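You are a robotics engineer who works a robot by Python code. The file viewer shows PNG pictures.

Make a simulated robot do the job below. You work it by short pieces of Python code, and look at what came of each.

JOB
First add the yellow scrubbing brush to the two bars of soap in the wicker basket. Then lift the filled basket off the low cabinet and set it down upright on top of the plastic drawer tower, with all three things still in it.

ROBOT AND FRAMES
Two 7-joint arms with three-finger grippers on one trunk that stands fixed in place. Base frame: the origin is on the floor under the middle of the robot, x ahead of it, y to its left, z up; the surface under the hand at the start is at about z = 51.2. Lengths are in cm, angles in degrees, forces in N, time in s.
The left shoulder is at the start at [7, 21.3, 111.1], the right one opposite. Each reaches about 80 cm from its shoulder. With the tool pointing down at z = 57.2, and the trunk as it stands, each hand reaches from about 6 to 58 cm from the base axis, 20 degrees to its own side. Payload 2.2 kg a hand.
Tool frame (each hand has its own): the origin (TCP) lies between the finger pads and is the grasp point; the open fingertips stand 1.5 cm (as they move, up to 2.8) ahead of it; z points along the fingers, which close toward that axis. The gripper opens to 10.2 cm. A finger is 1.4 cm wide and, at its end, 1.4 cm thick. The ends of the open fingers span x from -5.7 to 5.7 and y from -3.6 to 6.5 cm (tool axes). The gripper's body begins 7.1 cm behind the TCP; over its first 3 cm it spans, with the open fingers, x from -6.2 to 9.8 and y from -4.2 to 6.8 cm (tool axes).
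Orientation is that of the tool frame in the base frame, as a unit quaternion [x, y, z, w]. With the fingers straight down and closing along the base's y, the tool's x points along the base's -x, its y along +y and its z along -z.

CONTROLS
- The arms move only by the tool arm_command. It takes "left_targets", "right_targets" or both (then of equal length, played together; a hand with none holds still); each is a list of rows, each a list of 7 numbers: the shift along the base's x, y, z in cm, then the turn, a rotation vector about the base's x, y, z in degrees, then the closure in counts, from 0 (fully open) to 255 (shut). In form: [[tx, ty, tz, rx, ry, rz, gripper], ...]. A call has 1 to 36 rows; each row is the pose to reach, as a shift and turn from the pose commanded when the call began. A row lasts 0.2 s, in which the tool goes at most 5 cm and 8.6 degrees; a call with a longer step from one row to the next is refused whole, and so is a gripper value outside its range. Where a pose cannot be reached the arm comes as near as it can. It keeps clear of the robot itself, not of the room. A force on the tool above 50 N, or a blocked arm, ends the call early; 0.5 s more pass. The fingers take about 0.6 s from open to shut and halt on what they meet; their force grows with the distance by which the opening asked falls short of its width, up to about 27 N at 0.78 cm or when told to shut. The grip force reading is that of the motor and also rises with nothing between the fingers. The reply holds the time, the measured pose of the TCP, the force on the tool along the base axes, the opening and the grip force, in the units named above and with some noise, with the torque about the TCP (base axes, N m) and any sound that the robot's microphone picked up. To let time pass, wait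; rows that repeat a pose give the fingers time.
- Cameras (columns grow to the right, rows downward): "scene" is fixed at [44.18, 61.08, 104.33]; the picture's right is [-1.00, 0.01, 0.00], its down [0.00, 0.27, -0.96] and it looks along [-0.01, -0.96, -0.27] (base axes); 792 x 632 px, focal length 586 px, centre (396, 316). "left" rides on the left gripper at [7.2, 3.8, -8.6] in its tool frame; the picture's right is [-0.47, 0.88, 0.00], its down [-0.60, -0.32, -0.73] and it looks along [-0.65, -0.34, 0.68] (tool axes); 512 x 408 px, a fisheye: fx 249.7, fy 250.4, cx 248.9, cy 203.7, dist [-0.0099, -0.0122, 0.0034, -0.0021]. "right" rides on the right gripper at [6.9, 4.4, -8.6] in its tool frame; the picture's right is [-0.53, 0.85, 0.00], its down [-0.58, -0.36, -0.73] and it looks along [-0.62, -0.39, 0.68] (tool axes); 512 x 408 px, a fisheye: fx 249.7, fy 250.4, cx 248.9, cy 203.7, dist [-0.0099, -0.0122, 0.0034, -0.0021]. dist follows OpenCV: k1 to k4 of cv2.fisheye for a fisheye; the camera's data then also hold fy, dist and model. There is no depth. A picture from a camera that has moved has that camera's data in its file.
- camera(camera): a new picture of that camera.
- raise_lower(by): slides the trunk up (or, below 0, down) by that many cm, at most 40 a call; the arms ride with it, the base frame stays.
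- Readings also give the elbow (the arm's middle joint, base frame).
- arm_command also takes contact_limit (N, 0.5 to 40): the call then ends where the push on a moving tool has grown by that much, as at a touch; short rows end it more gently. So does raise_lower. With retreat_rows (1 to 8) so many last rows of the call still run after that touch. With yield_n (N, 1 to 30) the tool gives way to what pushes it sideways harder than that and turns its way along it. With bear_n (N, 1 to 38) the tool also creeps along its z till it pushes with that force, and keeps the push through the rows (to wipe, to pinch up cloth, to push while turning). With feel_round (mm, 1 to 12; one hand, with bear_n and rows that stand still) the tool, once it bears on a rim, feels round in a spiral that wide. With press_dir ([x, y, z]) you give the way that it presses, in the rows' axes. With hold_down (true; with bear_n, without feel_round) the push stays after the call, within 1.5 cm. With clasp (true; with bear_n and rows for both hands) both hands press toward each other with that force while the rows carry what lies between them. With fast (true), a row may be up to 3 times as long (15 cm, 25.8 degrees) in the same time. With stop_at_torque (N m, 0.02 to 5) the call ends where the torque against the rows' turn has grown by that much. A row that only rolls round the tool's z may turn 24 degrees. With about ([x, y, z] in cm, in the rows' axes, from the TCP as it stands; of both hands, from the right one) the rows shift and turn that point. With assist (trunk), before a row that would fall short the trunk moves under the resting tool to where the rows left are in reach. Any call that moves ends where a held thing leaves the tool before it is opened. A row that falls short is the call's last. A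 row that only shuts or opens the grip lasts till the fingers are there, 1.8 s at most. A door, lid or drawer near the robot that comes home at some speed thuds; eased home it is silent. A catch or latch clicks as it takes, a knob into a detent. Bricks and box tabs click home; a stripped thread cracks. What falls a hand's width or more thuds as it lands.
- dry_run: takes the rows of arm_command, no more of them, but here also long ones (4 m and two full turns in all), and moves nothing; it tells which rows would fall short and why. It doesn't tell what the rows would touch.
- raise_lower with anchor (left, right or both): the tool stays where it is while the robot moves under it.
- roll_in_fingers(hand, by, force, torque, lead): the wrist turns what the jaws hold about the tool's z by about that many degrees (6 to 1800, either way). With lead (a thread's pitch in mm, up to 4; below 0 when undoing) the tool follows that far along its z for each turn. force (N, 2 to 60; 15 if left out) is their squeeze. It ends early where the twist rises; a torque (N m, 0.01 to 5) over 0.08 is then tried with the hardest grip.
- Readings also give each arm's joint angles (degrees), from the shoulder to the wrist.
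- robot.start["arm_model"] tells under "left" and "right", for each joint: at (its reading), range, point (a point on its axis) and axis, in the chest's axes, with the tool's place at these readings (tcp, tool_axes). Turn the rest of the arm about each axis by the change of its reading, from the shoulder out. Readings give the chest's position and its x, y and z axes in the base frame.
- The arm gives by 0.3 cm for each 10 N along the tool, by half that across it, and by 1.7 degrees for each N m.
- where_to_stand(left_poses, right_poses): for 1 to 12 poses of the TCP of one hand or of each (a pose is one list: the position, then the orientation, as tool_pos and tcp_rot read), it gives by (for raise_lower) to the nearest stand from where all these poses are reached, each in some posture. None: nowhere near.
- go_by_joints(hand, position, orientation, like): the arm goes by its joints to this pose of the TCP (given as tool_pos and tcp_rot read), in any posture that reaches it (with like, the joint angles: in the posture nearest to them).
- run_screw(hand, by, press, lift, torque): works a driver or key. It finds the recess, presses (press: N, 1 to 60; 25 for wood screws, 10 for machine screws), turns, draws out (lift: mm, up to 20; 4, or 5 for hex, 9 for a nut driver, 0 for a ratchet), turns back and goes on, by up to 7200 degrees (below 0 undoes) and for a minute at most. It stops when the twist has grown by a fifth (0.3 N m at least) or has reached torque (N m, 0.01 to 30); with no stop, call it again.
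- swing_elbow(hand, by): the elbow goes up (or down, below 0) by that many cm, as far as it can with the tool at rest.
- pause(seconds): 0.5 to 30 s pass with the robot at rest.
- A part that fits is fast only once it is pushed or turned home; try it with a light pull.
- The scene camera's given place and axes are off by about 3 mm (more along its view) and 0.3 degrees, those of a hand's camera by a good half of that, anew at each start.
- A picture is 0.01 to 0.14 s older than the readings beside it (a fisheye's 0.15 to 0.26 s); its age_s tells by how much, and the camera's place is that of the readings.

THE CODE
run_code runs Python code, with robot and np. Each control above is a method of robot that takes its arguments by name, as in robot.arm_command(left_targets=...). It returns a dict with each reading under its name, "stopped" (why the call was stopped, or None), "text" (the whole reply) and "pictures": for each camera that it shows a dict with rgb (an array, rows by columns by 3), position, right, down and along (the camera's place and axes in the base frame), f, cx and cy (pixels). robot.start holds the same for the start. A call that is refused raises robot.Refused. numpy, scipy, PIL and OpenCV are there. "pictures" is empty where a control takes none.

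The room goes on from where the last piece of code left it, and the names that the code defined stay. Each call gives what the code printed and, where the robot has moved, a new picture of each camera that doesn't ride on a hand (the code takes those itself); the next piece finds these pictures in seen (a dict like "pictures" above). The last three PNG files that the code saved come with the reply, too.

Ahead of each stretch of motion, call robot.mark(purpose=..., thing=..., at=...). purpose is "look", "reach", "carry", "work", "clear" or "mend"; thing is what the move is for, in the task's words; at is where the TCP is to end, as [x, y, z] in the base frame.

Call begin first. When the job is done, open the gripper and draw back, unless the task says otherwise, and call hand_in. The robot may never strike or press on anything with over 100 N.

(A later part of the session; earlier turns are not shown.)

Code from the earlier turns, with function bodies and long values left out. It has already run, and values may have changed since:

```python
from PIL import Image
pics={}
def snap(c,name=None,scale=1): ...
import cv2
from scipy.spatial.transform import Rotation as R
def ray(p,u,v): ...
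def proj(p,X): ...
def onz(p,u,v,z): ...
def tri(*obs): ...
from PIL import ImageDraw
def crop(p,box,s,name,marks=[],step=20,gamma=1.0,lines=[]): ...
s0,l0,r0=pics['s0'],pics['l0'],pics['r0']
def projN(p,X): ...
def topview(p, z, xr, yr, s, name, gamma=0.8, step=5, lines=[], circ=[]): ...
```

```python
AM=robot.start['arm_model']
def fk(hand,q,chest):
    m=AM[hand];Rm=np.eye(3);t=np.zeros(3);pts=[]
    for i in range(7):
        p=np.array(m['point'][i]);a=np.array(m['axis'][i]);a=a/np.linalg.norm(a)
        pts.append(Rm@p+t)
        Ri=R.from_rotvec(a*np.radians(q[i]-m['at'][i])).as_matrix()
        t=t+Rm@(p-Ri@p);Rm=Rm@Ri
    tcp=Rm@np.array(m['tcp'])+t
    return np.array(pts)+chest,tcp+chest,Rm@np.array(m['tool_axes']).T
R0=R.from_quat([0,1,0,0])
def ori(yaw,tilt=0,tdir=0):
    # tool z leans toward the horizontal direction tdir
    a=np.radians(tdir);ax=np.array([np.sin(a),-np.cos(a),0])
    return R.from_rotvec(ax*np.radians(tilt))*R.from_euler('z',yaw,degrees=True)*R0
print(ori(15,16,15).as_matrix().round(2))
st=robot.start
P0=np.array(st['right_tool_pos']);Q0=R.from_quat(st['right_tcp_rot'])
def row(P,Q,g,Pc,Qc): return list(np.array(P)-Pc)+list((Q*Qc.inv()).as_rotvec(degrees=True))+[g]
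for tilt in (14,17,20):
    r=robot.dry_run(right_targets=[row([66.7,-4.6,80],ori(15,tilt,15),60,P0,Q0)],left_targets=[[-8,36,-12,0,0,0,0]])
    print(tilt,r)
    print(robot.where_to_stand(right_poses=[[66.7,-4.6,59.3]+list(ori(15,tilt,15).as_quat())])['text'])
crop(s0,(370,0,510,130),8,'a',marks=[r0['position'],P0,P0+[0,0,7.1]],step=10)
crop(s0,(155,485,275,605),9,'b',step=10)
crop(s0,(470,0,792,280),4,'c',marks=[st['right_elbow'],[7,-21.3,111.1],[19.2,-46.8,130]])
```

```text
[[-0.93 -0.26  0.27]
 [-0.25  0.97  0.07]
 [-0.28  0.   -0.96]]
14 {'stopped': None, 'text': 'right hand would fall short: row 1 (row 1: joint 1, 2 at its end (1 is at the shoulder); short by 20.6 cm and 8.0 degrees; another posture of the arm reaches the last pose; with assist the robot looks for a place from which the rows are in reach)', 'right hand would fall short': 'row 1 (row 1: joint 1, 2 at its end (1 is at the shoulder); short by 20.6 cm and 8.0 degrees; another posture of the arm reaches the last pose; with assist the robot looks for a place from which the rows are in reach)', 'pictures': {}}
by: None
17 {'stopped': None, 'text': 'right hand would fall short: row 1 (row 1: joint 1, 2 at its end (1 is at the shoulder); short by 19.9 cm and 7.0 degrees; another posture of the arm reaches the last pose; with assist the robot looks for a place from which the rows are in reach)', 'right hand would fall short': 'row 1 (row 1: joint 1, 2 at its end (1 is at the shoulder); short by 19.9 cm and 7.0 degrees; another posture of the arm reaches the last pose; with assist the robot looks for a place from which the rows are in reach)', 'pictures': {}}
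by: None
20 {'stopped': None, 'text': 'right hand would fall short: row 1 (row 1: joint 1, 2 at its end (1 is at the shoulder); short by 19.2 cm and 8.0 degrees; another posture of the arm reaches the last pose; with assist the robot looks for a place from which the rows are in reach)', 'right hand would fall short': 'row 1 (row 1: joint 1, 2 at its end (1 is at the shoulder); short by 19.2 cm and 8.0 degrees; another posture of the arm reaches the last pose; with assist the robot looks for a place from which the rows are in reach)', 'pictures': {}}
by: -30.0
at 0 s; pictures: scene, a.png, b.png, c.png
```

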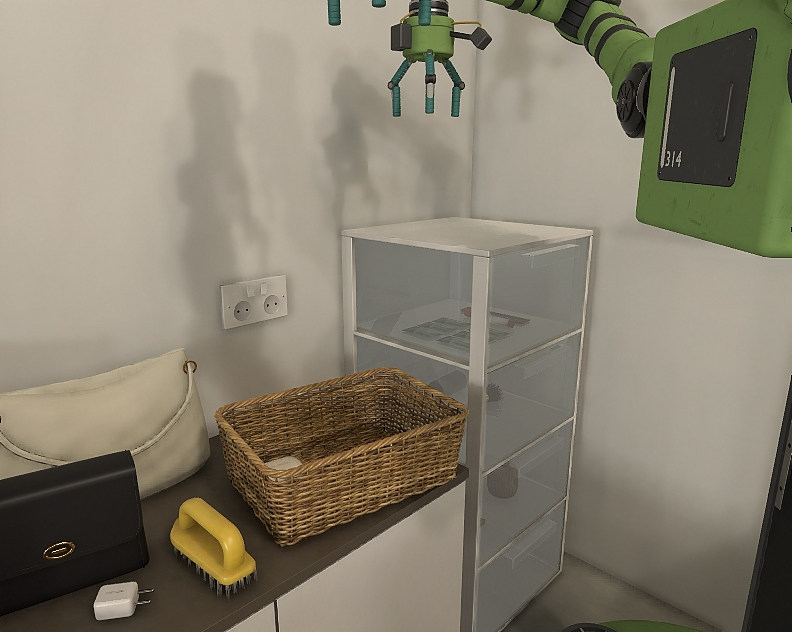

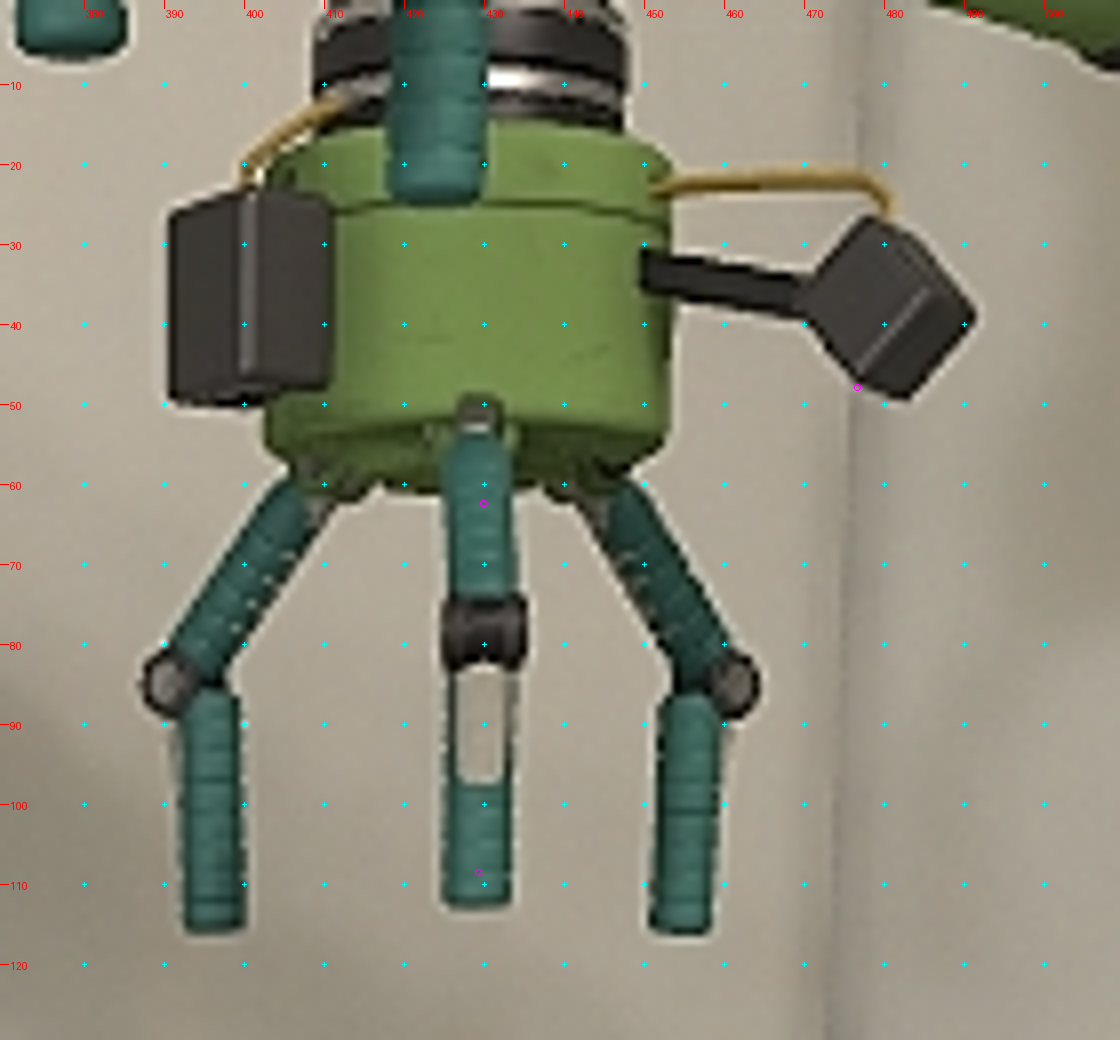

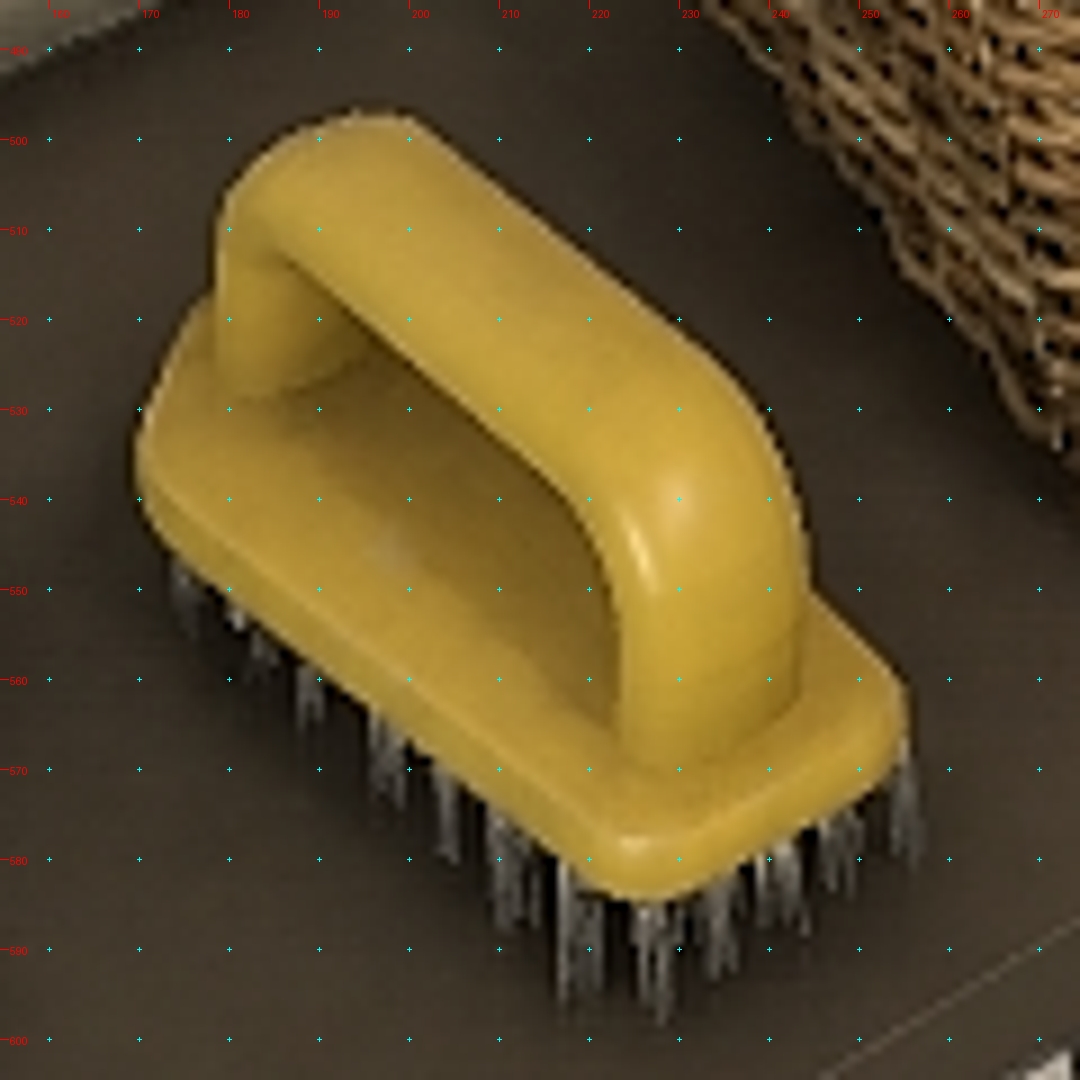

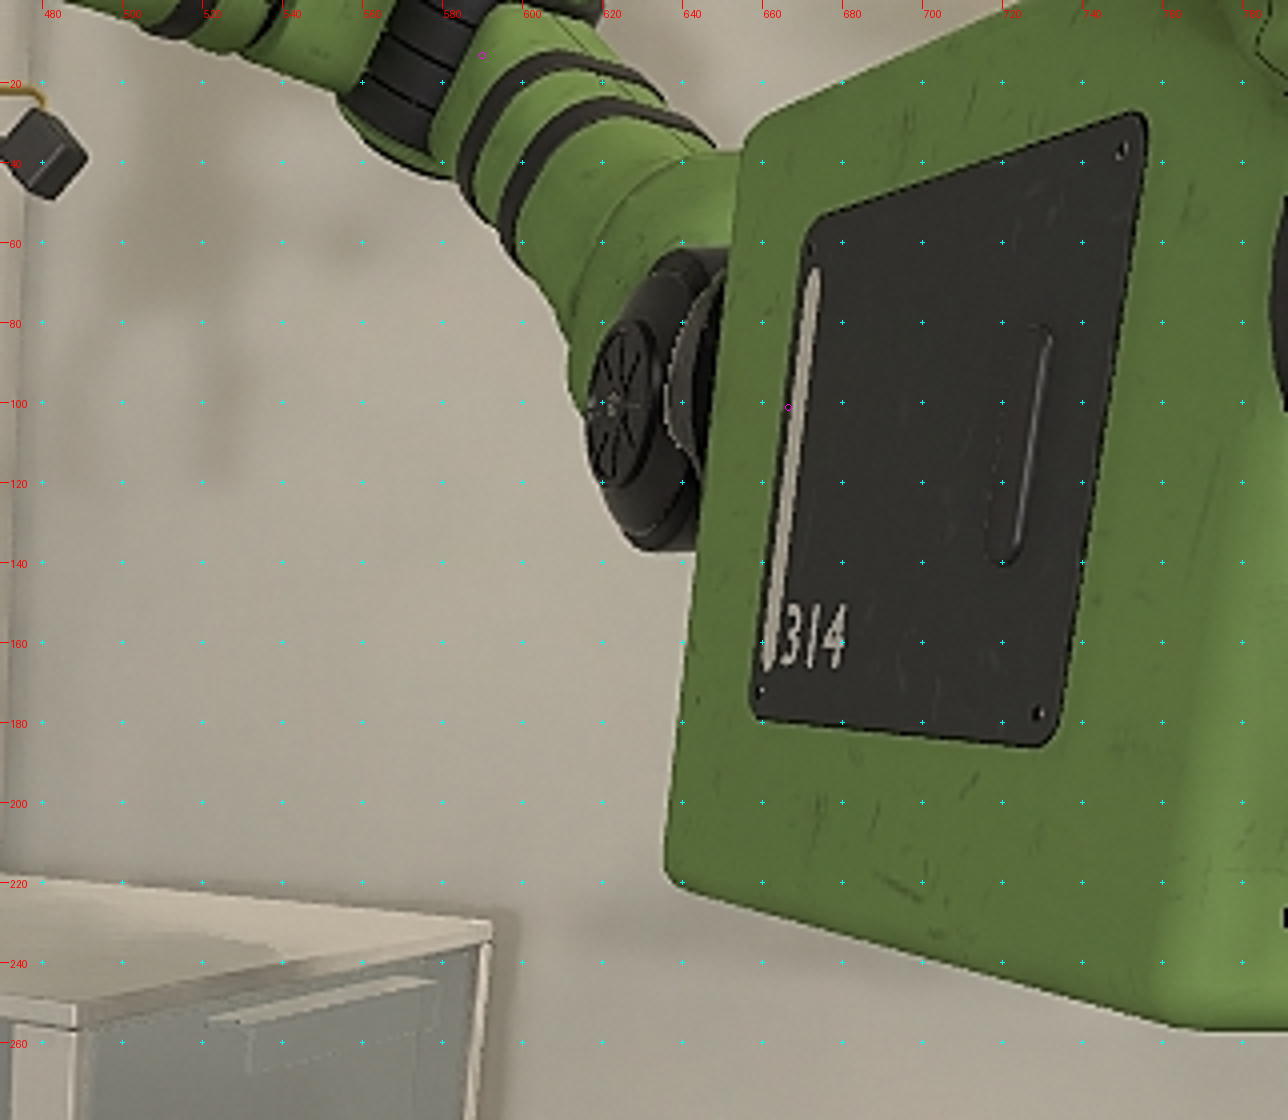

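```python
from scipy.optimize import least_squares
np.set_printoptions(suppress=True,linewidth=170)
def swing(pts,hand='right'):
    S,E,W=pts[1],pts[3],pts[5];u=(W-S)/np.linalg.norm(W-S)
    side=np.cross(u,[0,0,1.]);side/=np.linalg.norm(side);up=np.cross(side,u)
    if hand=='left': side=-side
    return np.degrees(np.arctan2((E-S)@up,(E-S)@side))
def ik(hand,P,Q,cz,sw,q0):
    ch=np.array([0,0,cz]);rg=np.array(AM[hand]['range'])
    def f(q):
        pts,t,M=fk(hand,q,ch)
        return np.r_[t-P,(R.from_matrix(M)*Q.inv()).as_rotvec(degrees=True)*.5,(swing(pts,hand)-sw)*.02]
    s=least_squares(f,np.clip(q0,rg[:,0]+1,rg[:,1]-1),bounds=(rg[:,0],rg[:,1]))
    return s.x,np.linalg.norm(s.fun[:6])
TC=np.array([27,-64.6]);e1=np.array([1,1])/2**.5;e2=np.array([1,-1])/2**.5
def dtower(X):
    X=np.atleast_2d(X);d=X[:,:2]-TC
    v=np.c_[np.abs(d@e1)-19.3,np.abs(d@e2)-19.3,X[:,2]-88.6]
    return np.linalg.norm(np.maximum(v,0),axis=1)+np.minimum(v.max(1),0)
def armpts(hand,q,cz):
    pts,t,M=fk(hand,q,np.array([0,0,cz]));out=[];rad=[]
    for a,b,r1,r2 in [(pts[1],pts[3],6,6),(pts[3],pts[5],6,4),(pts[5],t-M[:,2]*9,4,5.5)]:
        for s in np.linspace(0,1,8): out.append(a*(1-s)+b*s);rad.append(r1*(1-s)+r2*s)
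    for f in [(0,5.8,1),(5,-2.9,1),(-5,-2.9,1),(0,6.3,-3.5),(5.5,-3.2,-3.5),(-5.5,-3.2,-3.5),(7.8,5,-9.7)]:
        out.append(t+M@np.array(f));rad.append(1 if f[2]>-9 else 2.2)
    return np.array(out),np.array(rad)
qL=np.array(st['left_joint angles']);qR=np.array(st['right_joint angles'])
def clear(q,cz):
    X,r=armpts('right',q,cz);Y,r2=armpts('left',qL,cz)
    return round((dtower(X)-r).min(),1),round((np.linalg.norm(X[:,None]-Y[None],axis=2)-r[:,None]-r2[None]).min(),1)
qn=np.array([80,20,-70,50,80,-60,0.])
def show(name,P,Q,czs,sws):
    for cz in czs:
        for sw in sws:
            q,e=ik('right',np.array(P),Q,cz,sw,qn)
            print(name,cz,sw,q.round(0),round(e,2),'elbow',fk('right',q,np.array([0,0,cz]))[0][3].round(0),clear(q,cz))
show('brush',[67,-4.2,59.5],ori(15,19,10),(86,91,94),(-30,0,30,60))
show('place',[47.8,-27.5,60.3],ori(4,19,-1),(106,111,118,124),(-60,-30,0,30,60))
show('rim',[47,-15,62.5],ori(33,11,-57),(106,111,118,124),(-60,-30,0,30,60))
show('tower',[21,-55,100],ori(45,11,-45),(125,132,140),(-60,-30,0,30))
```

```text
brush 86 -30 [ 73.   2. -63.  45.  51. -78.  22.] 0.0 elbow [ 36. -20.  79.] (np.float64(10.9), np.float64(8.4))
brush 86 0 [ 84.   5. -92.  45.  77. -68.  28.] 0.0 elbow [ 37. -21.  83.] (np.float64(10.3), np.float64(6.7))
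brush 86 30 [  94.    2. -120.   45.  105.  -56.   27.] 0.0 elbow [ 37. -20.  87.] (np.float64(11.1), np.float64(3.7))
brush 86 60 [ 102.   -5. -147.   45.  136.  -46.   20.] 0.0 elbow [ 37. -17.  90.] (np.float64(12.7), np.float64(0.2))
brush 91 -30 [ 70.   0. -65.  39.  50. -72.  20.] 0.0 elbow [ 36. -19.  82.] (np.float64(11.7), np.float64(11.4))
brush 91 0 [ 79.   2. -93.  39.  76. -62.  25.] 0.0 elbow [ 37. -20.  85.] (np.float64(11.2), np.float64(9.0))
brush 91 30 [  88.   -1. -122.   39.  105.  -52.   25.] 0.0 elbow [ 37. -19.  88.] (np.float64(11.8), np.float64(6.0))
brush 91 60 [  94.   -7. -147.   39.  134.  -44.   19.] 0.0 elbow [ 37. -16.  91.] (np.float64(13.2), np.float64(2.9))
brush 94 -30 [ 68.  -2. -65.  32.  50. -67.  18.] 0.0 elbow [ 35. -18.  84.] (np.float64(12.5), np.float64(12.1))
brush 94 0 [ 76.  -1. -94.  32.  77. -59.  23.] 0.0 elbow [ 36. -18.  87.] (np.float64(12.1), np.float64(10.0))
brush 94 30 [  84.   -3. -123.   32.  106.  -50.   22.] 0.0 elbow [ 37. -17.  89.] (np.float64(12.7), np.float64(7.3))
brush 94 60 [  88.   -8. -147.   32.  134.  -44.   17.] 0.0 elbow [ 37. -16.  91.] (np.float64(13.8), np.float64(5.1))
place 106 -60 [  7.  23. -11.  97.  19. -81.   9.] 0.0 elbow [ 13. -33.  79.] (np.float64(2.1), np.float64(28.3))
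place 106 -30 [ 18.  42. -38.  97.  33. -70.  30.] 0.0 elbow [ 16. -40.  84.] (np.float64(-2.6), np.float64(28.3))
place 106 0 [ 46.  54. -80.  97.  43. -56.  51.] 0.0 elbow [ 22. -44.  92.] (np.float64(-5.1), np.float64(28.0))
place 106 30 [  79.   49. -127.   97.   47.  -39.   73.] 0.0 elbow [ 28. -42. 100.] (np.float64(1.1), np.float64(25.4))
place 106 60 [  91.   40. -147.   97.   45.  -30.   88.] 0.01 elbow [ 31. -39. 104.] (np.float64(4.5), np.float64(22.6))
place 111 -60 [  7.  21. -13.  87.  18. -71.   7.] 0.0 elbow [ 13. -32.  83.] (np.float64(2.6), np.float64(28.3))
place 111 -30 [ 17.  39. -40.  87.  31. -62.  29.] 0.0 elbow [ 16. -39.  88.] (np.float64(-1.7), np.float64(28.3))
place 111 0 [ 41.  49. -80.  87.  40. -50.  49.] 0.0 elbow [ 22. -42.  95.] (np.float64(-3.3), np.float64(27.9))
place 111 30 [  70.   45. -123.   87.   44.  -35.   73.] 0.0 elbow [ 28. -41. 101.] (np.float64(2.2), np.float64(25.5))
place 111 60 [  82.   35. -147.   87.   40.  -25.   95.] 0.0 elbow [ 32. -37. 105.] (np.float64(5.9), np.float64(22.1))
place 118 -60 [ 10.  18. -15.  70.  17. -57.   5.] 0.0 elbow [ 15. -30.  90.] (np.float64(3.4), np.float64(28.3))
place 118 -30 [ 19.  32. -44.  70.  29. -50.  25.] 0.0 elbow [ 17. -36.  93.] (np.float64(-0.4), np.float64(28.3))
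place 118 0 [ 37.  40. -80.  70.  39. -40.  46.] 0.0 elbow [ 22. -38.  98.] (np.float64(-0.4), np.float64(27.8))
place 118 30 [  57.   37. -118.   70.   43.  -28.   70.] 0.0 elbow [ 28. -38. 103.] (np.float64(3.7), np.float64(25.7))
place 118 60 [  70.   27. -147.   70.   36.  -18.  100.] 0.0 elbow [ 32. -34. 106.] (np.float64(7.4), np.float64(22.3))
place 124 -60 [ 16.  14. -18.  47.  19. -42.   1.] 0.0 elbow [ 18. -28.  96.] (np.float64(4.6), np.float64(28.2))
place 124 -30 [ 23.  24. -48.  47.  32. -36.  19.] 0.0 elbow [ 20. -32.  99.] (np.float64(2.9), np.float64(28.0))
place 124 0 [ 34.  29. -81.  47.  44. -29.  37.] 0.0 elbow [ 23. -33. 101.] (np.float64(3.3), np.float64(27.4))
place 124 30 [  47.   27. -115.   47.   53.  -19.   57.] 0.0 elbow [ 27. -33. 104.] (np.float64(5.3), np.float64(26.0))
place 124 60 [  57.   20. -146.   47.   49.   -9.   89.] 0.0 elbow [ 30. -30. 106.] (np.float64(8.0), np.float64(23.7))
rim 106 -60 [  25.   14.  -37.   90.   15. -103.    1.] 0.0 elbow [ 22. -27.  80.] (np.float64(5.5), np.float64(25.3))
rim 106 -30 [ 42.  27. -65.  90.  38. -93.  21.] 0.0 elbow [ 27. -33.  86.] (np.float64(-1.5), np.float64(24.5))
rim 106 0 [ 65.  30. -98.  90.  58. -76.  35.] 0.0 elbow [ 32. -34.  94.] (np.float64(1.8), np.float64(21.6))
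rim 106 30 [  86.   22. -130.   90.   74.  -56.   45.] 0.0 elbow [ 36. -30. 102.] (np.float64(10.8), np.float64(15.6))
rim 106 60 [  95.   12. -147.   90.   86.  -42.   49.] 0.0 elbow [ 37. -26. 106.] (np.float64(15.7), np.float64(10.1))
rim 111 -60 [ 24.  13. -38.  81.  13. -93.   1.] 0.0 elbow [ 21. -26.  85.] (np.float64(6.5), np.float64(27.6))
rim 111 -30 [ 39.  24. -67.  81.  35. -85.  19.] 0.0 elbow [ 26. -31.  90.] (np.float64(0.1), np.float64(26.3))
rim 111 0 [ 60.  27. -99.  81.  54. -71.  34.] 0.0 elbow [ 31. -32.  96.] (np.float64(4.2), np.float64(22.9))
rim 111 30 [  78.   19. -130.   81.   72.  -53.   44.] 0.0 elbow [ 35. -29. 103.] (np.float64(12.8), np.float64(16.8))
rim 111 60 [  86.   10. -147.   81.   83.  -40.   48.] 0.0 elbow [ 37. -25. 107.] (np.float64(17.4), np.float64(11.7))
rim 118 -60 [ 24.   9. -40.  65.  11. -79.   0.] 0.0 elbow [ 21. -24.  91.] (np.float64(8.4), np.float64(27.4))
rim 118 -30 [ 37.  18. -69.  65.  32. -73.  16.] 0.0 elbow [ 25. -28.  95.] (np.float64(5.2), np.float64(26.2))
rim 118 0 [  53.   20. -100.   65.   52.  -61.   29.] 0.0 elbow [ 30. -29. 100.] (np.float64(8.4), np.float64(23.4))
rim 118 30 [  67.   13. -130.   65.   72.  -47.   39.] 0.0 elbow [ 34. -26. 105.] (np.float64(14.8), np.float64(18.8))
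rim 118 60 [  74.    6. -147.   65.   85.  -37.   42.] 0.0 elbow [ 35. -23. 107.] (np.float64(18.3), np.float64(15.3))
rim 124 -60 [ 28.   3. -41.  42.  11. -63.  -1.] 0.0 elbow [ 23. -21.  98.] (np.float64(13.3), np.float64(26.5))
rim 124 -30 [ 36.   9. -71.  42.  33. -59.  11.] 0.0 elbow [ 26. -23. 100.] (np.float64(12.2), np.float64(25.5))
rim 124 0 [  47.   10. -101.   42.   55.  -51.   20.] 0.0 elbow [ 29. -24. 103.] (np.float64(13.8), np.float64(23.7))
rim 124 30 [  56.    5. -130.   42.   79.  -41.   26.] 0.0 elbow [ 31. -22. 106.] (np.float64(16.8), np.float64(21.2))
rim 124 60 [  60.    1. -147.   42.   95.  -34.   27.] 0.0 elbow [ 32. -20. 107.] (np.float64(18.8), np.float64(19.6))
tower 125 -60 [ 147.  140. -114.  123.   55. -115.  -66.] 0.02 elbow [ -4. -43. 106.] (np.float64(8.3), np.float64(28.3))
tower 125 -30 [ 133.  136. -112.  123.   63. -104.  -59.] 0.0 elbow [ -7. -44. 111.] (np.float64(8.3), np.float64(28.3))
tower 125 0 [  96.  128. -101.  123.   76.  -79.  -49.] 0.0 elbow [ -9. -47. 123.] (np.float64(8.3), np.float64(28.3))
tower 125 30 [ 54. 127. -83. 123.  88. -52. -45.] 0.0 elbow [ -6. -47. 135.] (np.float64(8.3), np.float64(28.3))
tower 132 -60 [ 146.  147. -122.  119.   47. -104.  -70.] 0.04 elbow [ -5. -40. 111.] (np.float64(8.3), np.float64(28.3))
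tower 132 -30 [ 137.  142. -123.  119.   53.  -96.  -63.] 0.0 elbow [ -7. -42. 115.] (np.float64(8.3), np.float64(28.3))
tower 132 0 [ 107.  129. -119.  119.   66.  -73.  -50.] 0.0 elbow [ -9. -46. 126.] (np.float64(8.3), np.float64(28.3))
tower 132 30 [  65.  120. -100.  119.   75.  -48.  -40.] 0.0 elbow [ -5. -49. 137.] (np.float64(8.3), np.float64(28.3))
tower 140 -60 [ 141.  147. -134.  110.   45.  -86.  -68.] 0.05 elbow [ -7. -39. 120.] (np.float64(8.3), np.float64(28.3))
tower 140 -30 [ 140.  147. -134.  110.   45.  -85.  -67.] 0.0 elbow [ -7. -39. 120.] (np.float64(8.3), np.float64(28.3))
tower 140 0 [ 119.  130. -137.  110.   57.  -66.  -51.] 0.0 elbow [ -8. -46. 130.] (np.float64(8.3), np.float64(28.3))
tower 140 30 [  85.  114. -127.  110.   64.  -44.  -36.] 0.0 elbow [ -3. -50. 139.] (np.float64(8.3), np.float64(28.3))
at 0 s; pictures: none, as the robot has not moved
```

```python
Qb=ori(15,18,8);G=np.array([67,-4.2,59.5])
pre=G-6*Qb.as_matrix()[:,2]
for dz in (20,):
  for sw in (15,30,40):
    q,e=ik('right',pre+[0,0,dz],Qb,111.1,sw,qn)
    print(dz,sw,q.round(0),e)
    for s in np.linspace(0,1,11):
        qq=qR*(1-s)+q*s;pts,t,M=fk('right',qq,np.array([0,0,111.1]))
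        a=pre+[0,0,dz]-P0;d=t-P0;u=np.clip(d@a/(a@a),0,1)
        print('  ',t.round(0),M[:,2].round(2),pts[3].round(0),[float(x) for x in clear(qq,111.1)],'off line',np.linalg.norm(d-u*a).round(1),'wall',((121-(t[0]-t[1]))/1.414).round(1))
# wall
print(onz(r0,239,121,51.2),onz(r0,335,143,51.2),onz(l0,150,137,51.2),onz(l0,222,152,51.2))
```

```text
20 15 [  91.    8. -106.   54.   89.  -64.   34.] 5.741619952229921e-14
   [ 37. -42. 112.] [-0. -0. -1.] [ 10. -47. 127.] [21.0, 23.1] off line 0.1 wall 29.8
   [ 38. -46. 107.] [ 0.08  0.16 -0.98] [  9. -50. 122.] [15.6, 28.3] off line 6.7 wall 26.1
   [ 39. -48. 101.] [ 0.14  0.31 -0.94] [  9. -51. 116.] [8.9, 28.3] off line 13.0 wall 23.8
   [ 41. -47.  94.] [ 0.16  0.43 -0.89] [ 11. -51. 110.] [2.0, 28.3] off line 17.8 wall 23.0
   [ 45. -43.  87.] [ 0.14  0.52 -0.85] [ 14. -50. 105.] [1.6, 28.3] off line 20.4 wall 23.5
   [ 49. -36.  83.] [ 0.09  0.56 -0.82] [ 19. -48. 102.] [6.2, 28.3] off line 20.5 wall 25.4
   [ 52. -29.  80.] [ 0.03  0.55 -0.83] [ 24. -44. 101.] [5.7, 27.3] off line 18.4 wall 28.3
   [ 56. -21.  79.] [-0.    0.49 -0.87] [ 29. -39. 101.] [6.4, 24.7] off line 15.0 wall 31.5
   [ 59. -14.  79.] [ 0.02  0.37 -0.93] [ 33. -34. 103.] [10.1, 17.9] off line 10.9 wall 34.2
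   [62. -9. 81.] [ 0.12  0.21 -0.97] [ 36. -28. 107.] [15.8, 11.3] off line 6.2 wall 35.9
   [65. -4. 85.] [ 0.31  0.04 -0.95] [ 37. -23. 111.] [21.0, 5.0] off line 0.0 wall 36.3
20 30 [  97.    5. -120.   54.  102.  -57.   33.] 2.292490641397402e-14
   [ 37. -42. 112.] [-0. -0. -1.] [ 10. -47. 127.] [21.0, 23.1] off line 0.1 wall 29.8
   [ 37. -46. 107.] [ 0.08  0.19 -0.98] [  8. -50. 122.] [15.1, 28.3] off line 6.8 wall 26.4
   [ 39. -48. 100.] [ 0.14  0.36 -0.92] [  9. -51. 115.] [8.1, 28.3] off line 13.0 wall 24.4
   [ 42. -45.  93.] [ 0.15  0.5  -0.85] [ 11. -51. 109.] [1.3, 28.3] off line 17.5 wall 24.0
   [ 45. -40.  87.] [ 0.13  0.59 -0.8 ] [ 15. -50. 105.] [2.7, 28.3] off line 19.5 wall 25.2
   [ 49. -33.  82.] [ 0.07  0.64 -0.77] [ 20. -47. 102.] [6.5, 28.2] off line 19.0 wall 27.8
   [ 52. -25.  80.] [-0.    0.63 -0.78] [ 25. -43. 101.] [5.6, 27.0] off line 16.7 wall 31.3
   [ 55. -17.  79.] [-0.04  0.55 -0.84] [ 30. -38. 102.] [7.5, 23.6] off line 13.8 wall 34.7
   [ 58. -11.  79.] [-0.02  0.41 -0.91] [ 34. -33. 105.] [12.1, 16.9] off line 10.6 wall 37.1
   [61. -7. 81.] [ 0.1   0.23 -0.97] [ 37. -27. 109.] [17.8, 10.1] off line 6.4 wall 37.6
   [65. -4. 85.] [ 0.31  0.04 -0.95] [ 37. -22. 113.] [22.7, 3.8] off line 0.0 wall 36.3
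20 40 [ 101.    3. -130.   54.  112.  -52.   31.] 6.081002606079877e-12
   [ 37. -42. 112.] [-0. -0. -1.] [ 10. -47. 127.] [21.0, 23.1] off line 0.1 wall 29.8
   [ 37. -46. 106.] [ 0.08  0.22 -0.97] [  8. -50. 121.] [14.8, 28.3] off line 6.9 wall 26.6
   [ 39. -47.  99.] [ 0.13  0.4  -0.91] [  9. -51. 115.] [7.6, 28.3] off line 13.0 wall 24.9
   [ 42. -44.  92.] [ 0.15  0.55 -0.82] [ 11. -51. 109.] [1.6, 28.3] off line 17.3 wall 24.9
   [ 45. -38.  86.] [ 0.11  0.65 -0.75] [ 15. -50. 104.] [3.3, 28.3] off line 18.8 wall 26.5
   [ 49. -30.  82.] [ 0.04  0.69 -0.72] [ 20. -47. 102.] [5.7, 28.1] off line 17.9 wall 29.6
   [ 52. -22.  79.] [-0.03  0.67 -0.74] [ 26. -43. 101.] [5.6, 26.7] off line 15.7 wall 33.6
   [ 54. -14.  78.] [-0.08  0.59 -0.81] [ 31. -38. 103.] [8.2, 22.9] off line 13.5 wall 37.2
   [57. -9. 78.] [-0.05  0.44 -0.9 ] [ 35. -32. 106.] [13.5, 16.3] off line 11.0 wall 39.2
   [60. -6. 80.] [ 0.08  0.24 -0.97] [ 37. -26. 110.] [19.1, 9.5] off line 7.0 wall 38.8
   [65. -4. 85.] [ 0.31  0.04 -0.95] [ 37. -21. 115.] [23.8, 2.4] off line 0.0 wall 36.3
[ 59.86922857 -59.3453878   51.2       ] [ 83.1554956  -35.98028197  51.2       ] [ 61.10172154 -58.10560881  51.2       ] [ 80.86618019 -38.03889175  51.2       ]
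at 0 s; pictures: none, as the robot has not moved
```

```python
from scipy.spatial.transform import Slerp
def jac(hand,q,ch):
    _,t,M=fk(hand,q,ch);J=np.zeros((6,7))
    for i in range(7):
        d=q.copy();d[i]+=.01;_,t2,M2=fk(hand,d,ch)
        J[:3,i]=(t2-t)/.01;J[3:,i]=R.from_matrix(M2@M.T).as_rotvec(degrees=True)/.01*.5
    return J,t,M
def emu(hand,q,cz,poses):
    ch=np.array([0,0,cz]);rg=np.array(AM[hand]['range']);q=np.array(q,float);out=[]
    for P,Q in poses:
        for k in range(12):
            J,t,M=jac(hand,q,ch)
            e=np.r_[P-t,(Q*R.from_matrix(M).inv()).as_rotvec(degrees=True)*.5]
            n=np.linalg.norm(e)
            if n<.02:break
            q=np.clip(q+J.T@np.linalg.solve(J@J.T+1e-4*np.eye(6),e*min(1,1.5/n)),rg[:,0],rg[:,1])
        out.append((q.copy(),n))
    return out
def bez(C,s):
    C=np.array(C,float)
    while len(C)>1: C=C[:-1]*(1-s)+C[1:]*s
    return C[0]
def ease(n,a=.25):
    t=np.arange(1,n+1)/n;v=1/(1-a)
    return np.where(t<a,v*t**2/(2*a),np.where(t>1-a,1-v*(1-t)**2/(2*a),v*(t-a/2)))
def path(C,Qa,Qe,n,a=.25):
    ss=np.linspace(0,1,300);X=np.array([bez(C,s) for s in ss]);L=np.r_[0,np.cumsum(np.linalg.norm(np.diff(X,axis=0),axis=1))]+ss*1e-9
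    rv=(Qe*Qa.inv()).as_rotvec()
    return [(bez(C,np.interp(u*L[-1],L,ss)),R.from_rotvec(rv*u)*Qa) for u in ease(n,a)]
def rows(ps,g,Pc,Qc):
    g=np.broadcast_to(g,len(ps))
    return [[float(x) for x in row(P,Q,gi,Pc,Qc)] for (P,Q),gi in zip(ps,g)]
def rep(ps,q,cz,every=3):
    o=emu('right',q,cz,ps)
    for i,(qq,n) in enumerate(o):
        if i%every==0 or i==len(o)-1:
            pts,t,M=fk('right',qq,np.array([0,0,cz]))
            print('  ',i,t.round(0),qq.round(0),'elb',pts[3].round(0),'sw',swing(pts).round(0),[float(x) for x in clear(qq,cz)],round(n,2))
    return o[-1][0]
PL0=np.array(st['left_tool_pos']);QL0=R.from_quat(st['left_tcp_rot'])
pl=path([PL0,PL0+[-3,24,-2]],QL0,QL0,18)
E=pre+[0,0,20]
for C in ([P0,E],[P0,[40,-28,88],E],[P0,[36,-30,95],[42,-18,85],E],[P0,[38,-36,97],[42,-24,85],E]):
    ps=path(C,Q0,Qb,18)
    print(robot.dry_run(right_targets=rows(ps,60,P0,Q0),left_targets=rows(pl,0,PL0,QL0))['text'])
    rep(ps,qR,111.1)
```

```text
right hand would fall short: row 12, 13, 14, 15, 16, 17, 18 (row 12: joint 1, 2 at its end (1 is at the shoulder); short by 2.2 cm and 1.0 degrees; another posture of the arm reaches the last pose; with assist the robot looks for a place from which the rows are in reach)
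   0 [ 37. -41. 111.] [ -3. 121.  18.  98. 123. -98.  16.] elb [ 10. -47. 127.] sw 15.0 [20.8, 22.8] 0.0
   3 [ 41. -37. 108.] [-12. 125.  22. 102. 124. -87.  21.] elb [ 13. -45. 128.] sw 23.0 [17.9, 19.0] 0.0
   6 [ 47. -29. 102.] [-30. 136.  29. 104. 124. -68.  28.] elb [ 20. -41. 130.] sw 36.0 [18.1, 12.1] 0.0
   9 [ 53. -21.  96.] [-47. 147.  39.  97. 119. -57.  35.] elb [ 28. -36. 127.] sw 41.0 [24.4, 5.8] 0.86
   12 [ 59. -20.  91.] [-66. 147.  51.  84. 107. -55.  41.] elb [ 32. -36. 120.] sw 32.0 [23.4, 8.4] 9.66
   15 [ 66. -22.  96.] [-66. 147.  55.  75. 102. -52.  43.] elb [ 32. -36. 120.] sw 29.0 [23.4, 9.8] 21.75
   17 [ 67. -23.  97.] [-66. 147.  55.  73. 100. -51.  44.] elb [ 32. -36. 120.] sw 29.0 [23.4, 10.2] 24.7
right hand would fall short: row 12, 13, 14, 15, 16, 17, 18 (row 12: joint 1, 2 at its end (1 is at the shoulder); short by 1.1 cm and 0.0 degrees; another posture of the arm reaches the last pose; with assist the robot looks for a place from which the rows are in reach)
   0 [ 37. -41. 111.] [ -2. 120.  17.  99. 123. -98.  16.] elb [ 10. -47. 127.] sw 15.0 [20.6, 22.9] 0.01
   3 [ 38. -38. 105.] [ -6. 118.  17. 110. 119. -87.  23.] elb [ 11. -47. 126.] sw 18.0 [14.8, 20.9] 0.0
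   6 [ 43. -30.  97.] [-27. 127.  23. 118. 113. -63.  35.] elb [ 18. -45. 127.] sw 32.0 [11.5, 14.4] 0.0
   9 [ 49. -21.  91.] [-47. 145.  32. 110. 108. -47.  45.] elb [ 28. -37. 127.] sw 44.0 [19.6, 8.8] 0.0
   12 [ 58. -19.  89.] [-66. 147.  49.  90. 100. -51.  49.] elb [ 32. -36. 120.] sw 33.0 [23.3, 8.2] 8.03
   15 [ 66. -22.  95.] [-66. 147.  54.  77.  99. -51.  46.] elb [ 32. -36. 120.] sw 29.0 [23.4, 9.3] 21.56
   17 [ 67. -23.  97.] [-66. 147.  55.  74.  99. -51.  45.] elb [ 32. -36. 120.] sw 28.0 [23.4, 10.1] 24.71
right hand would fall short: row 12, 13, 14, 15, 16, 17, 18 (row 12: joint 1, 2 at its end (1 is at the shoulder); short by 1.5 cm and 1.0 degrees; another posture of the arm reaches the last pose; with assist the robot looks for a place from which the rows are in reach)
   0 [ 37. -41. 111.] [ -2. 120.  17.  99. 123. -98.  16.] elb [ 10. -47. 127.] sw 15.0 [20.6, 22.9] 0.01
   3 [ 37. -37. 105.] [ -3. 117.  16. 113. 119. -88.  26.] elb [ 10. -48. 125.] sw 16.0 [14.7, 20.4] 0.01
   6 [ 39. -28.  96.] [-23. 126.  22. 126. 109. -62.  42.] elb [ 17. -45. 127.] sw 31.0 [10.1, 13.2] 0.0
   9 [ 46. -19.  89.] [-47. 146.  32. 118. 102. -45.  56.] elb [ 28. -37. 127.] sw 45.0 [18.4, 7.4] 0.0
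   12 [ 57. -17.  89.] [-66. 147.  51.  95.  95. -51.  55.] elb [ 32. -36. 120.] sw 32.0 [23.3, 7.0] 8.2
   15 [ 66. -21.  96.] [-66. 147.  56.  78.  97. -52.  48.] elb [ 32. -36. 120.] sw 28.0 [23.5, 8.4] 21.56
   17 [ 67. -22.  97.] [-66. 147.  56.  74.  98. -51.  45.] elb [ 32. -36. 120.] sw 27.0 [23.5, 9.7] 24.75
right hand would fall short: row 12, 13, 14, 15, 16, 17, 18 (row 12: joint 1, 2 at its end (1 is at the shoulder); short by 1.1 cm and 0.0 degrees; another posture of the arm reaches the last pose; with assist the robot looks for a place from which the rows are in reach)
   0 [ 37. -42. 111.] [ -2. 120.  17.  99. 123. -98.  16.] elb [ 10. -47. 127.] sw 15.0 [20.5, 23.0] 0.01
   3 [ 38. -38. 105.] [ -4. 116.  15. 111. 117. -87.  23.] elb [ 11. -48. 125.] sw 16.0 [14.0, 21.8] 0.0
   6 [ 41. -31.  95.] [-26. 124.  21. 121. 108. -62.  37.] elb [ 17. -46. 126.] sw 30.0 [9.3, 15.5] 0.0
   9 [ 48. -22.  89.] [-49. 144.  31. 113. 103. -45.  49.] elb [ 28. -38. 126.] sw 44.0 [18.2, 9.9] 0.0
   12 [ 58. -18.  88.] [-66. 147.  49.  92.  98. -50.  51.] elb [ 32. -36. 120.] sw 33.0 [23.3, 8.1] 7.93
   15 [ 66. -21.  95.] [-66. 147.  54.  77.  99. -51.  46.] elb [ 32. -36. 120.] sw 29.0 [23.4, 9.1] 21.53
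   17 [ 67. -23.  97.] [-66. 147.  55.  74.  99. -51.  45.] elb [ 32. -36. 120.] sw 28.0 [23.4, 10.0] 24.71
at 0 s; pictures: scene
```

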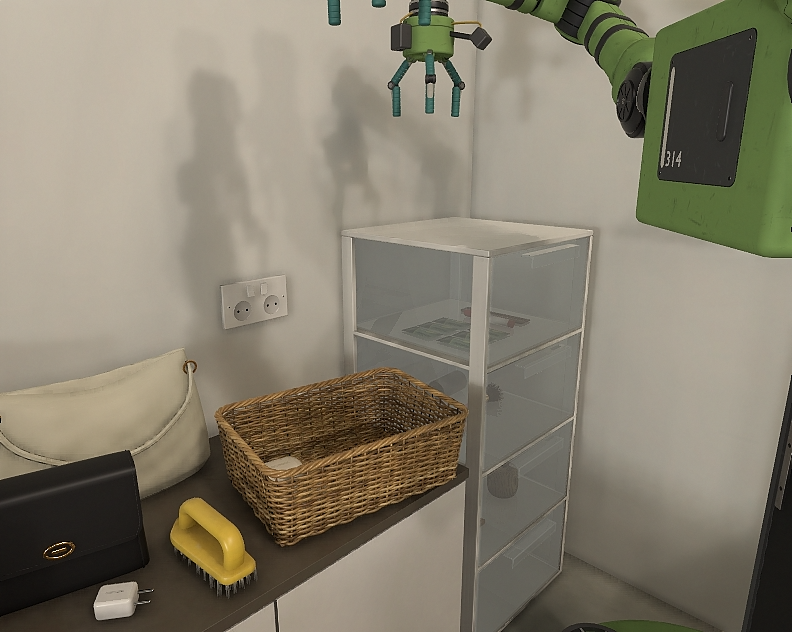

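```python
def jpath(q,cz=111.1,qa=qR):
    res=[];_,ta,_=fk('right',qa,np.array([0,0,cz]));_,tb,_=fk('right',q,np.array([0,0,cz]))
    for s in np.linspace(0,1,31):
        qq=qa*(1-s)+q*s;pts,t,M=fk('right',qq,np.array([0,0,cz]))
        a=tb-ta;d=t-ta;u=np.clip(d@a/(a@a),0,1)
        res.append([*clear(qq,cz),-np.linalg.norm(d-u*a),t[2]-min(ta[2],tb[2])])
    return np.array(res).min(0).round(1)
for P,Q in [(pre+[0,0,25],Qb),(pre+[0,0,30],Qb),([62,-12,95],Qb),([60,-18,98],Qb),([56,-20,100],Qb),([52,-20,100],ori(10,10,8)),([50,-25,103],ori(8,8,8)),([58,-10,95],ori(12,12,8))]:
    for sw in (-15,0,15,30):
        q,e=ik('right',np.array(P),Q,111.1,sw,qn)
        print(np.round(P),sw,q.round(0),round(e,2),jpath(q))
```

```text
[65. -4. 90.] -15 [ 83.   9. -76.  55.  66. -82.  30.] 0.0 [  0.7   3.5 -22.2  -7.7]
[65. -4. 90.] 0 [ 89.   9. -90.  55.  78. -75.  33.] 0.0 [  0.8   2.4 -21.1  -7.5]
[65. -4. 90.] 15 [  96.    9. -105.   55.   91.  -68.   33.] 0.0 [  1.6   1.2 -20.   -7.4]
[65. -4. 90.] 30 [ 102.    6. -119.   55.  105.  -61.   32.] 0.0 [  2.5  -0.  -19.   -7.6]
[65. -4. 95.] -15 [ 88.   8. -74.  54.  68. -87.  29.] 0.0 [  1.4  -0.4 -21.5  -9.4]
[65. -4. 95.] 0 [ 94.   9. -89.  54.  81. -80.  31.] 0.0 [  2.   -1.3 -20.5  -9.2]
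[65. -4. 95.] 15 [ 101.    8. -103.   54.   94.  -73.   31.] 0.0 [  2.9  -2.3 -19.6  -9.1]
[65. -4. 95.] 30 [ 107.    6. -117.   54.  108.  -66.   30.] 0.0 [  3.3  -3.3 -18.7  -9.1]
[ 62 -12  95] -15 [ 85.  25. -73.  76.  70. -89.  33.] 0.0 [  2.2   1.7 -18.1  -6.3]
[ 62 -12  95] 0 [ 94.  26. -89.  76.  81. -80.  35.] 0.0 [  3.    1.4 -17.2  -6. ]
[ 62 -12  95] 15 [ 104.   25. -105.   76.   93.  -71.   36.] 0.0 [  3.7   1.1 -16.2  -5.8]
[ 62 -12  95] 30 [ 113.   22. -121.   76.  105.  -61.   34.] 0.0 [  4.3   0.7 -15.3  -5.8]
[ 60 -18  98] -15 [ 87.  35. -71.  84.  74. -92.  30.] 0.0 [  3.7   4.1 -15.8  -5.7]
[ 60 -18  98] 0 [ 98.  37. -89.  84.  85. -82.  32.] 0.0 [  4.2   4.1 -15.1  -5.6]
[ 60 -18  98] 15 [ 110.   36. -108.   84.   96.  -72.   32.] 0.0 [  4.6   4.1 -14.4  -5.7]
[ 60 -18  98] 30 [ 121.   31. -125.   84.  107.  -62.   30.] 0.0 [  5.1   4.1 -13.6  -5.9]
[ 56 -20 100] -15 [ 88.  43. -69.  95.  77. -96.  34.] 0.0 [  5.2   4.8 -13.8  -5.1]
[ 56 -20 100] 0 [102.  45. -90.  95.  87. -85.  36.] 0.0 [  5.5   4.8 -13.3  -5. ]
[ 56 -20 100] 15 [ 117.   43. -110.   95.   97.  -73.   35.] 0.0 [  5.8   4.8 -12.7  -5.1]
[ 56 -20 100] 30 [ 129.   38. -129.   95.  108.  -62.   33.] 0.0 [  6.3   4.8 -12.1  -5.3]
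[ 52 -20 100] -15 [  88.   43.  -69.   98.   84. -103.   42.] 0.0 [  5.8   4.4 -12.8  -4.4]
[ 52 -20 100] 0 [103.  45. -90.  98.  94. -91.  43.] 0.0 [  6.3   4.4 -12.2  -4.2]
[ 52 -20 100] 15 [ 118.   43. -111.   98.  103.  -80.   41.] 0.0 [  6.5   4.4 -11.7  -4.2]
[ 52 -20 100] 30 [ 131.   38. -129.   98.  114.  -69.   37.] 0.0 [  6.9   4.4 -11.1  -4.3]
[ 50 -25 103] -15 [  93.   51.  -69.   98.   90. -106.   39.] 0.0 [  7.6   8.8 -11.3  -4.7]
[ 50 -25 103] 0 [110.  52. -93.  98.  99. -95.  38.] 0.0 [  7.5   8.8 -11.1  -4.9]
[ 50 -25 103] 15 [ 127.   49. -116.   98.  109.  -83.   36.] 0.0 [  7.4   8.8 -10.9  -5.3]
[ 50 -25 103] 30 [ 140.   43. -136.   98.  119.  -73.   31.] 0.0 [  7.4   8.8 -10.6  -5.7]
[ 58 -10  95] -15 [ 85.  24. -73.  80.  74. -96.  41.] 0.0 [  2.7  -0.5 -17.2  -5.6]
[ 58 -10  95] 0 [ 95.  25. -89.  80.  85. -86.  43.] 0.0 [  3.6  -0.9 -16.2  -5.1]
[ 58 -10  95] 15 [ 105.   24. -105.   80.   96.  -76.   43.] 0.0 [  4.4  -1.4 -15.2  -4.6]
[ 58 -10  95] 30 [ 114.   21. -120.   80.  108.  -66.   41.] 0.0 [  5.1  -1.9 -14.2  -4.3]
at 0 s; pictures: none, as the robot has not moved
```

```python
Pm=np.array([54,-20,97.]);Qm=ori(10,12,8)
q,e=ik('right',Pm,Qm,111.1,15,qn);jp=jpath(q);print(q.round(0),jp)
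def brief(r):
    print({k:v for k,v in r.items() if k not in('pictures','text','chest axes')})
assert jp[0]>4
robot.mark(purpose='reach',thing='yellow scrubbing brush',at=[67,-4.2,59.5])
r=robot.go_by_joints(hand='right',position=list(Pm),orientation=list(Qm.as_quat()),like=[float(x) for x in q]);brief(r)
Pc,Qc=Pm.copy(),Qm
qR=np.array(r['right_joint angles'])
r1=snap('right','r1',2)
for dz in (18,21,24):
    ps=path([Pc,pre+[0,0,dz]],Qc,Qb,9);ps+=path([pre+[0,0,dz],G+[0,0,dz]],Qb,Qb,4)
    print(dz,robot.dry_run(right_targets=rows(ps,60,Pc,Qc))['text'])
    rep(ps,qR,111.1,4)
```

```text
[ 114.   43. -110.   96.   98.  -76.   41.] [  5.2   5.  -12.5  -3.5]
{'stopped': None, 't': 4.5, 'left_tool_pos': [44.64, -7.86, 119.51], 'left_tcp_rot': [-0.001, 1.0, 0.0, 0.0], 'left_force': [-0.1, 0.0, -0.8], 'left_ft_torque': [0.03, -0.02, -0.02], 'left_gripper_width': 10.01, 'left_grasp_force': 0.1, 'left_joint angles': [124.8, -11.2, -81.5, 42.2, 113.9, -115.0, 61.4], 'left_elbow': [30.74, 12.52, 127.79], 'right_tool_pos': [54.02, -19.96, 96.92], 'right_tcp_rot': [-0.086, 0.991, 0.005, 0.105], 'right_force': [0.2, 0.3, -0.2], 'right_ft_torque': [0.06, 0.0, 0.0], 'right_gripper_width': 9.99, 'right_grasp_force': 0.0, 'right_joint angles': [110.6, 43.5, -106.3, 95.9, 96.4, -77.8, 41.0], 'right_elbow': [29.44, -40.09, 118.58], 'trunk travel left (down, up)': [-64.9, 29.1], 'chest position': [0.09, 0.03, 111.08]}
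r1 {'position': array([ 44.88, -17.06, 103.98]), 'right': array([0.3699, 0.9232, 0.1048]), 'down': array([ 0.4657, -0.2819,  0.8389]), 'along': array([ 0.8039, -0.2614, -0.5341]), 'f': 249.7, 'cx': 248.9, 'cy': 203.7, 'fy': 250.4, 'dist': array([-0.0099, -0.0122,  0.0034, -0.0021]), 'model': 'fisheye', 'age_s': 0.215}
18 every row is in reach
   0 [ 54. -19.  97.] [ 110.   43. -106.   95.   96.  -77.   41.] elb [ 30. -40. 119.] sw 12.0 [22.2, 4.5] 0.01
   4 [ 60. -11.  89.] [  99.   24. -108.   78.   90.  -67.   42.] elb [ 35. -31. 115.] sw 16.0 [20.7, 4.0] 0.0
   8 [65. -4. 83.] [  90.    7. -108.   53.   89.  -61.   34.] elb [ 37. -22. 110.] sw 16.0 [20.6, 6.4] 0.02
   12 [67. -4. 77.] [  81.   -2. -107.   31.   90.  -57.   22.] elb [ 36. -17. 105.] sw 14.0 [20.3, 8.2] 0.0
21 every row is in reach
   0 [ 54. -19.  97.] [ 110.   42. -106.   95.   96.  -77.   41.] elb [ 30. -40. 119.] sw 12.0 [22.2, 4.5] 0.01
   4 [ 60. -11.  91.] [ 101.   25. -107.   78.   91.  -69.   41.] elb [ 35. -31. 116.] sw 16.0 [21.2, 2.7] 0.0
   8 [65. -4. 86.] [  93.    8. -107.   54.   90.  -64.   34.] elb [ 37. -23. 112.] sw 16.0 [21.4, 4.2] 0.02
   12 [67. -4. 80.] [  84.    0. -107.   37.   91.  -60.   25.] elb [ 37. -19. 107.] sw 15.0 [20.6, 6.9] 0.0
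24 every row is in reach
   0 [ 54. -19.  97.] [ 110.   42. -106.   95.   96.  -77.   41.] elb [ 30. -40. 119.] sw 12.0 [22.2, 4.5] 0.01
   4 [ 60. -11.  93.] [ 103.   25. -107.   78.   93.  -71.   40.] elb [ 35. -31. 116.] sw 16.0 [21.8, 1.4] 0.0
   8 [65. -4. 89.] [  96.    8. -106.   55.   92.  -67.   33.] elb [ 37. -23. 113.] sw 16.0 [22.2, 1.9] 0.01
   12 [67. -4. 83.] [  88.    2. -107.   41.   91.  -62.   26.] elb [ 37. -20. 109.] sw 15.0 [21.3, 5.5] 0.0
at 4 s; pictures: scene, r1.png
```

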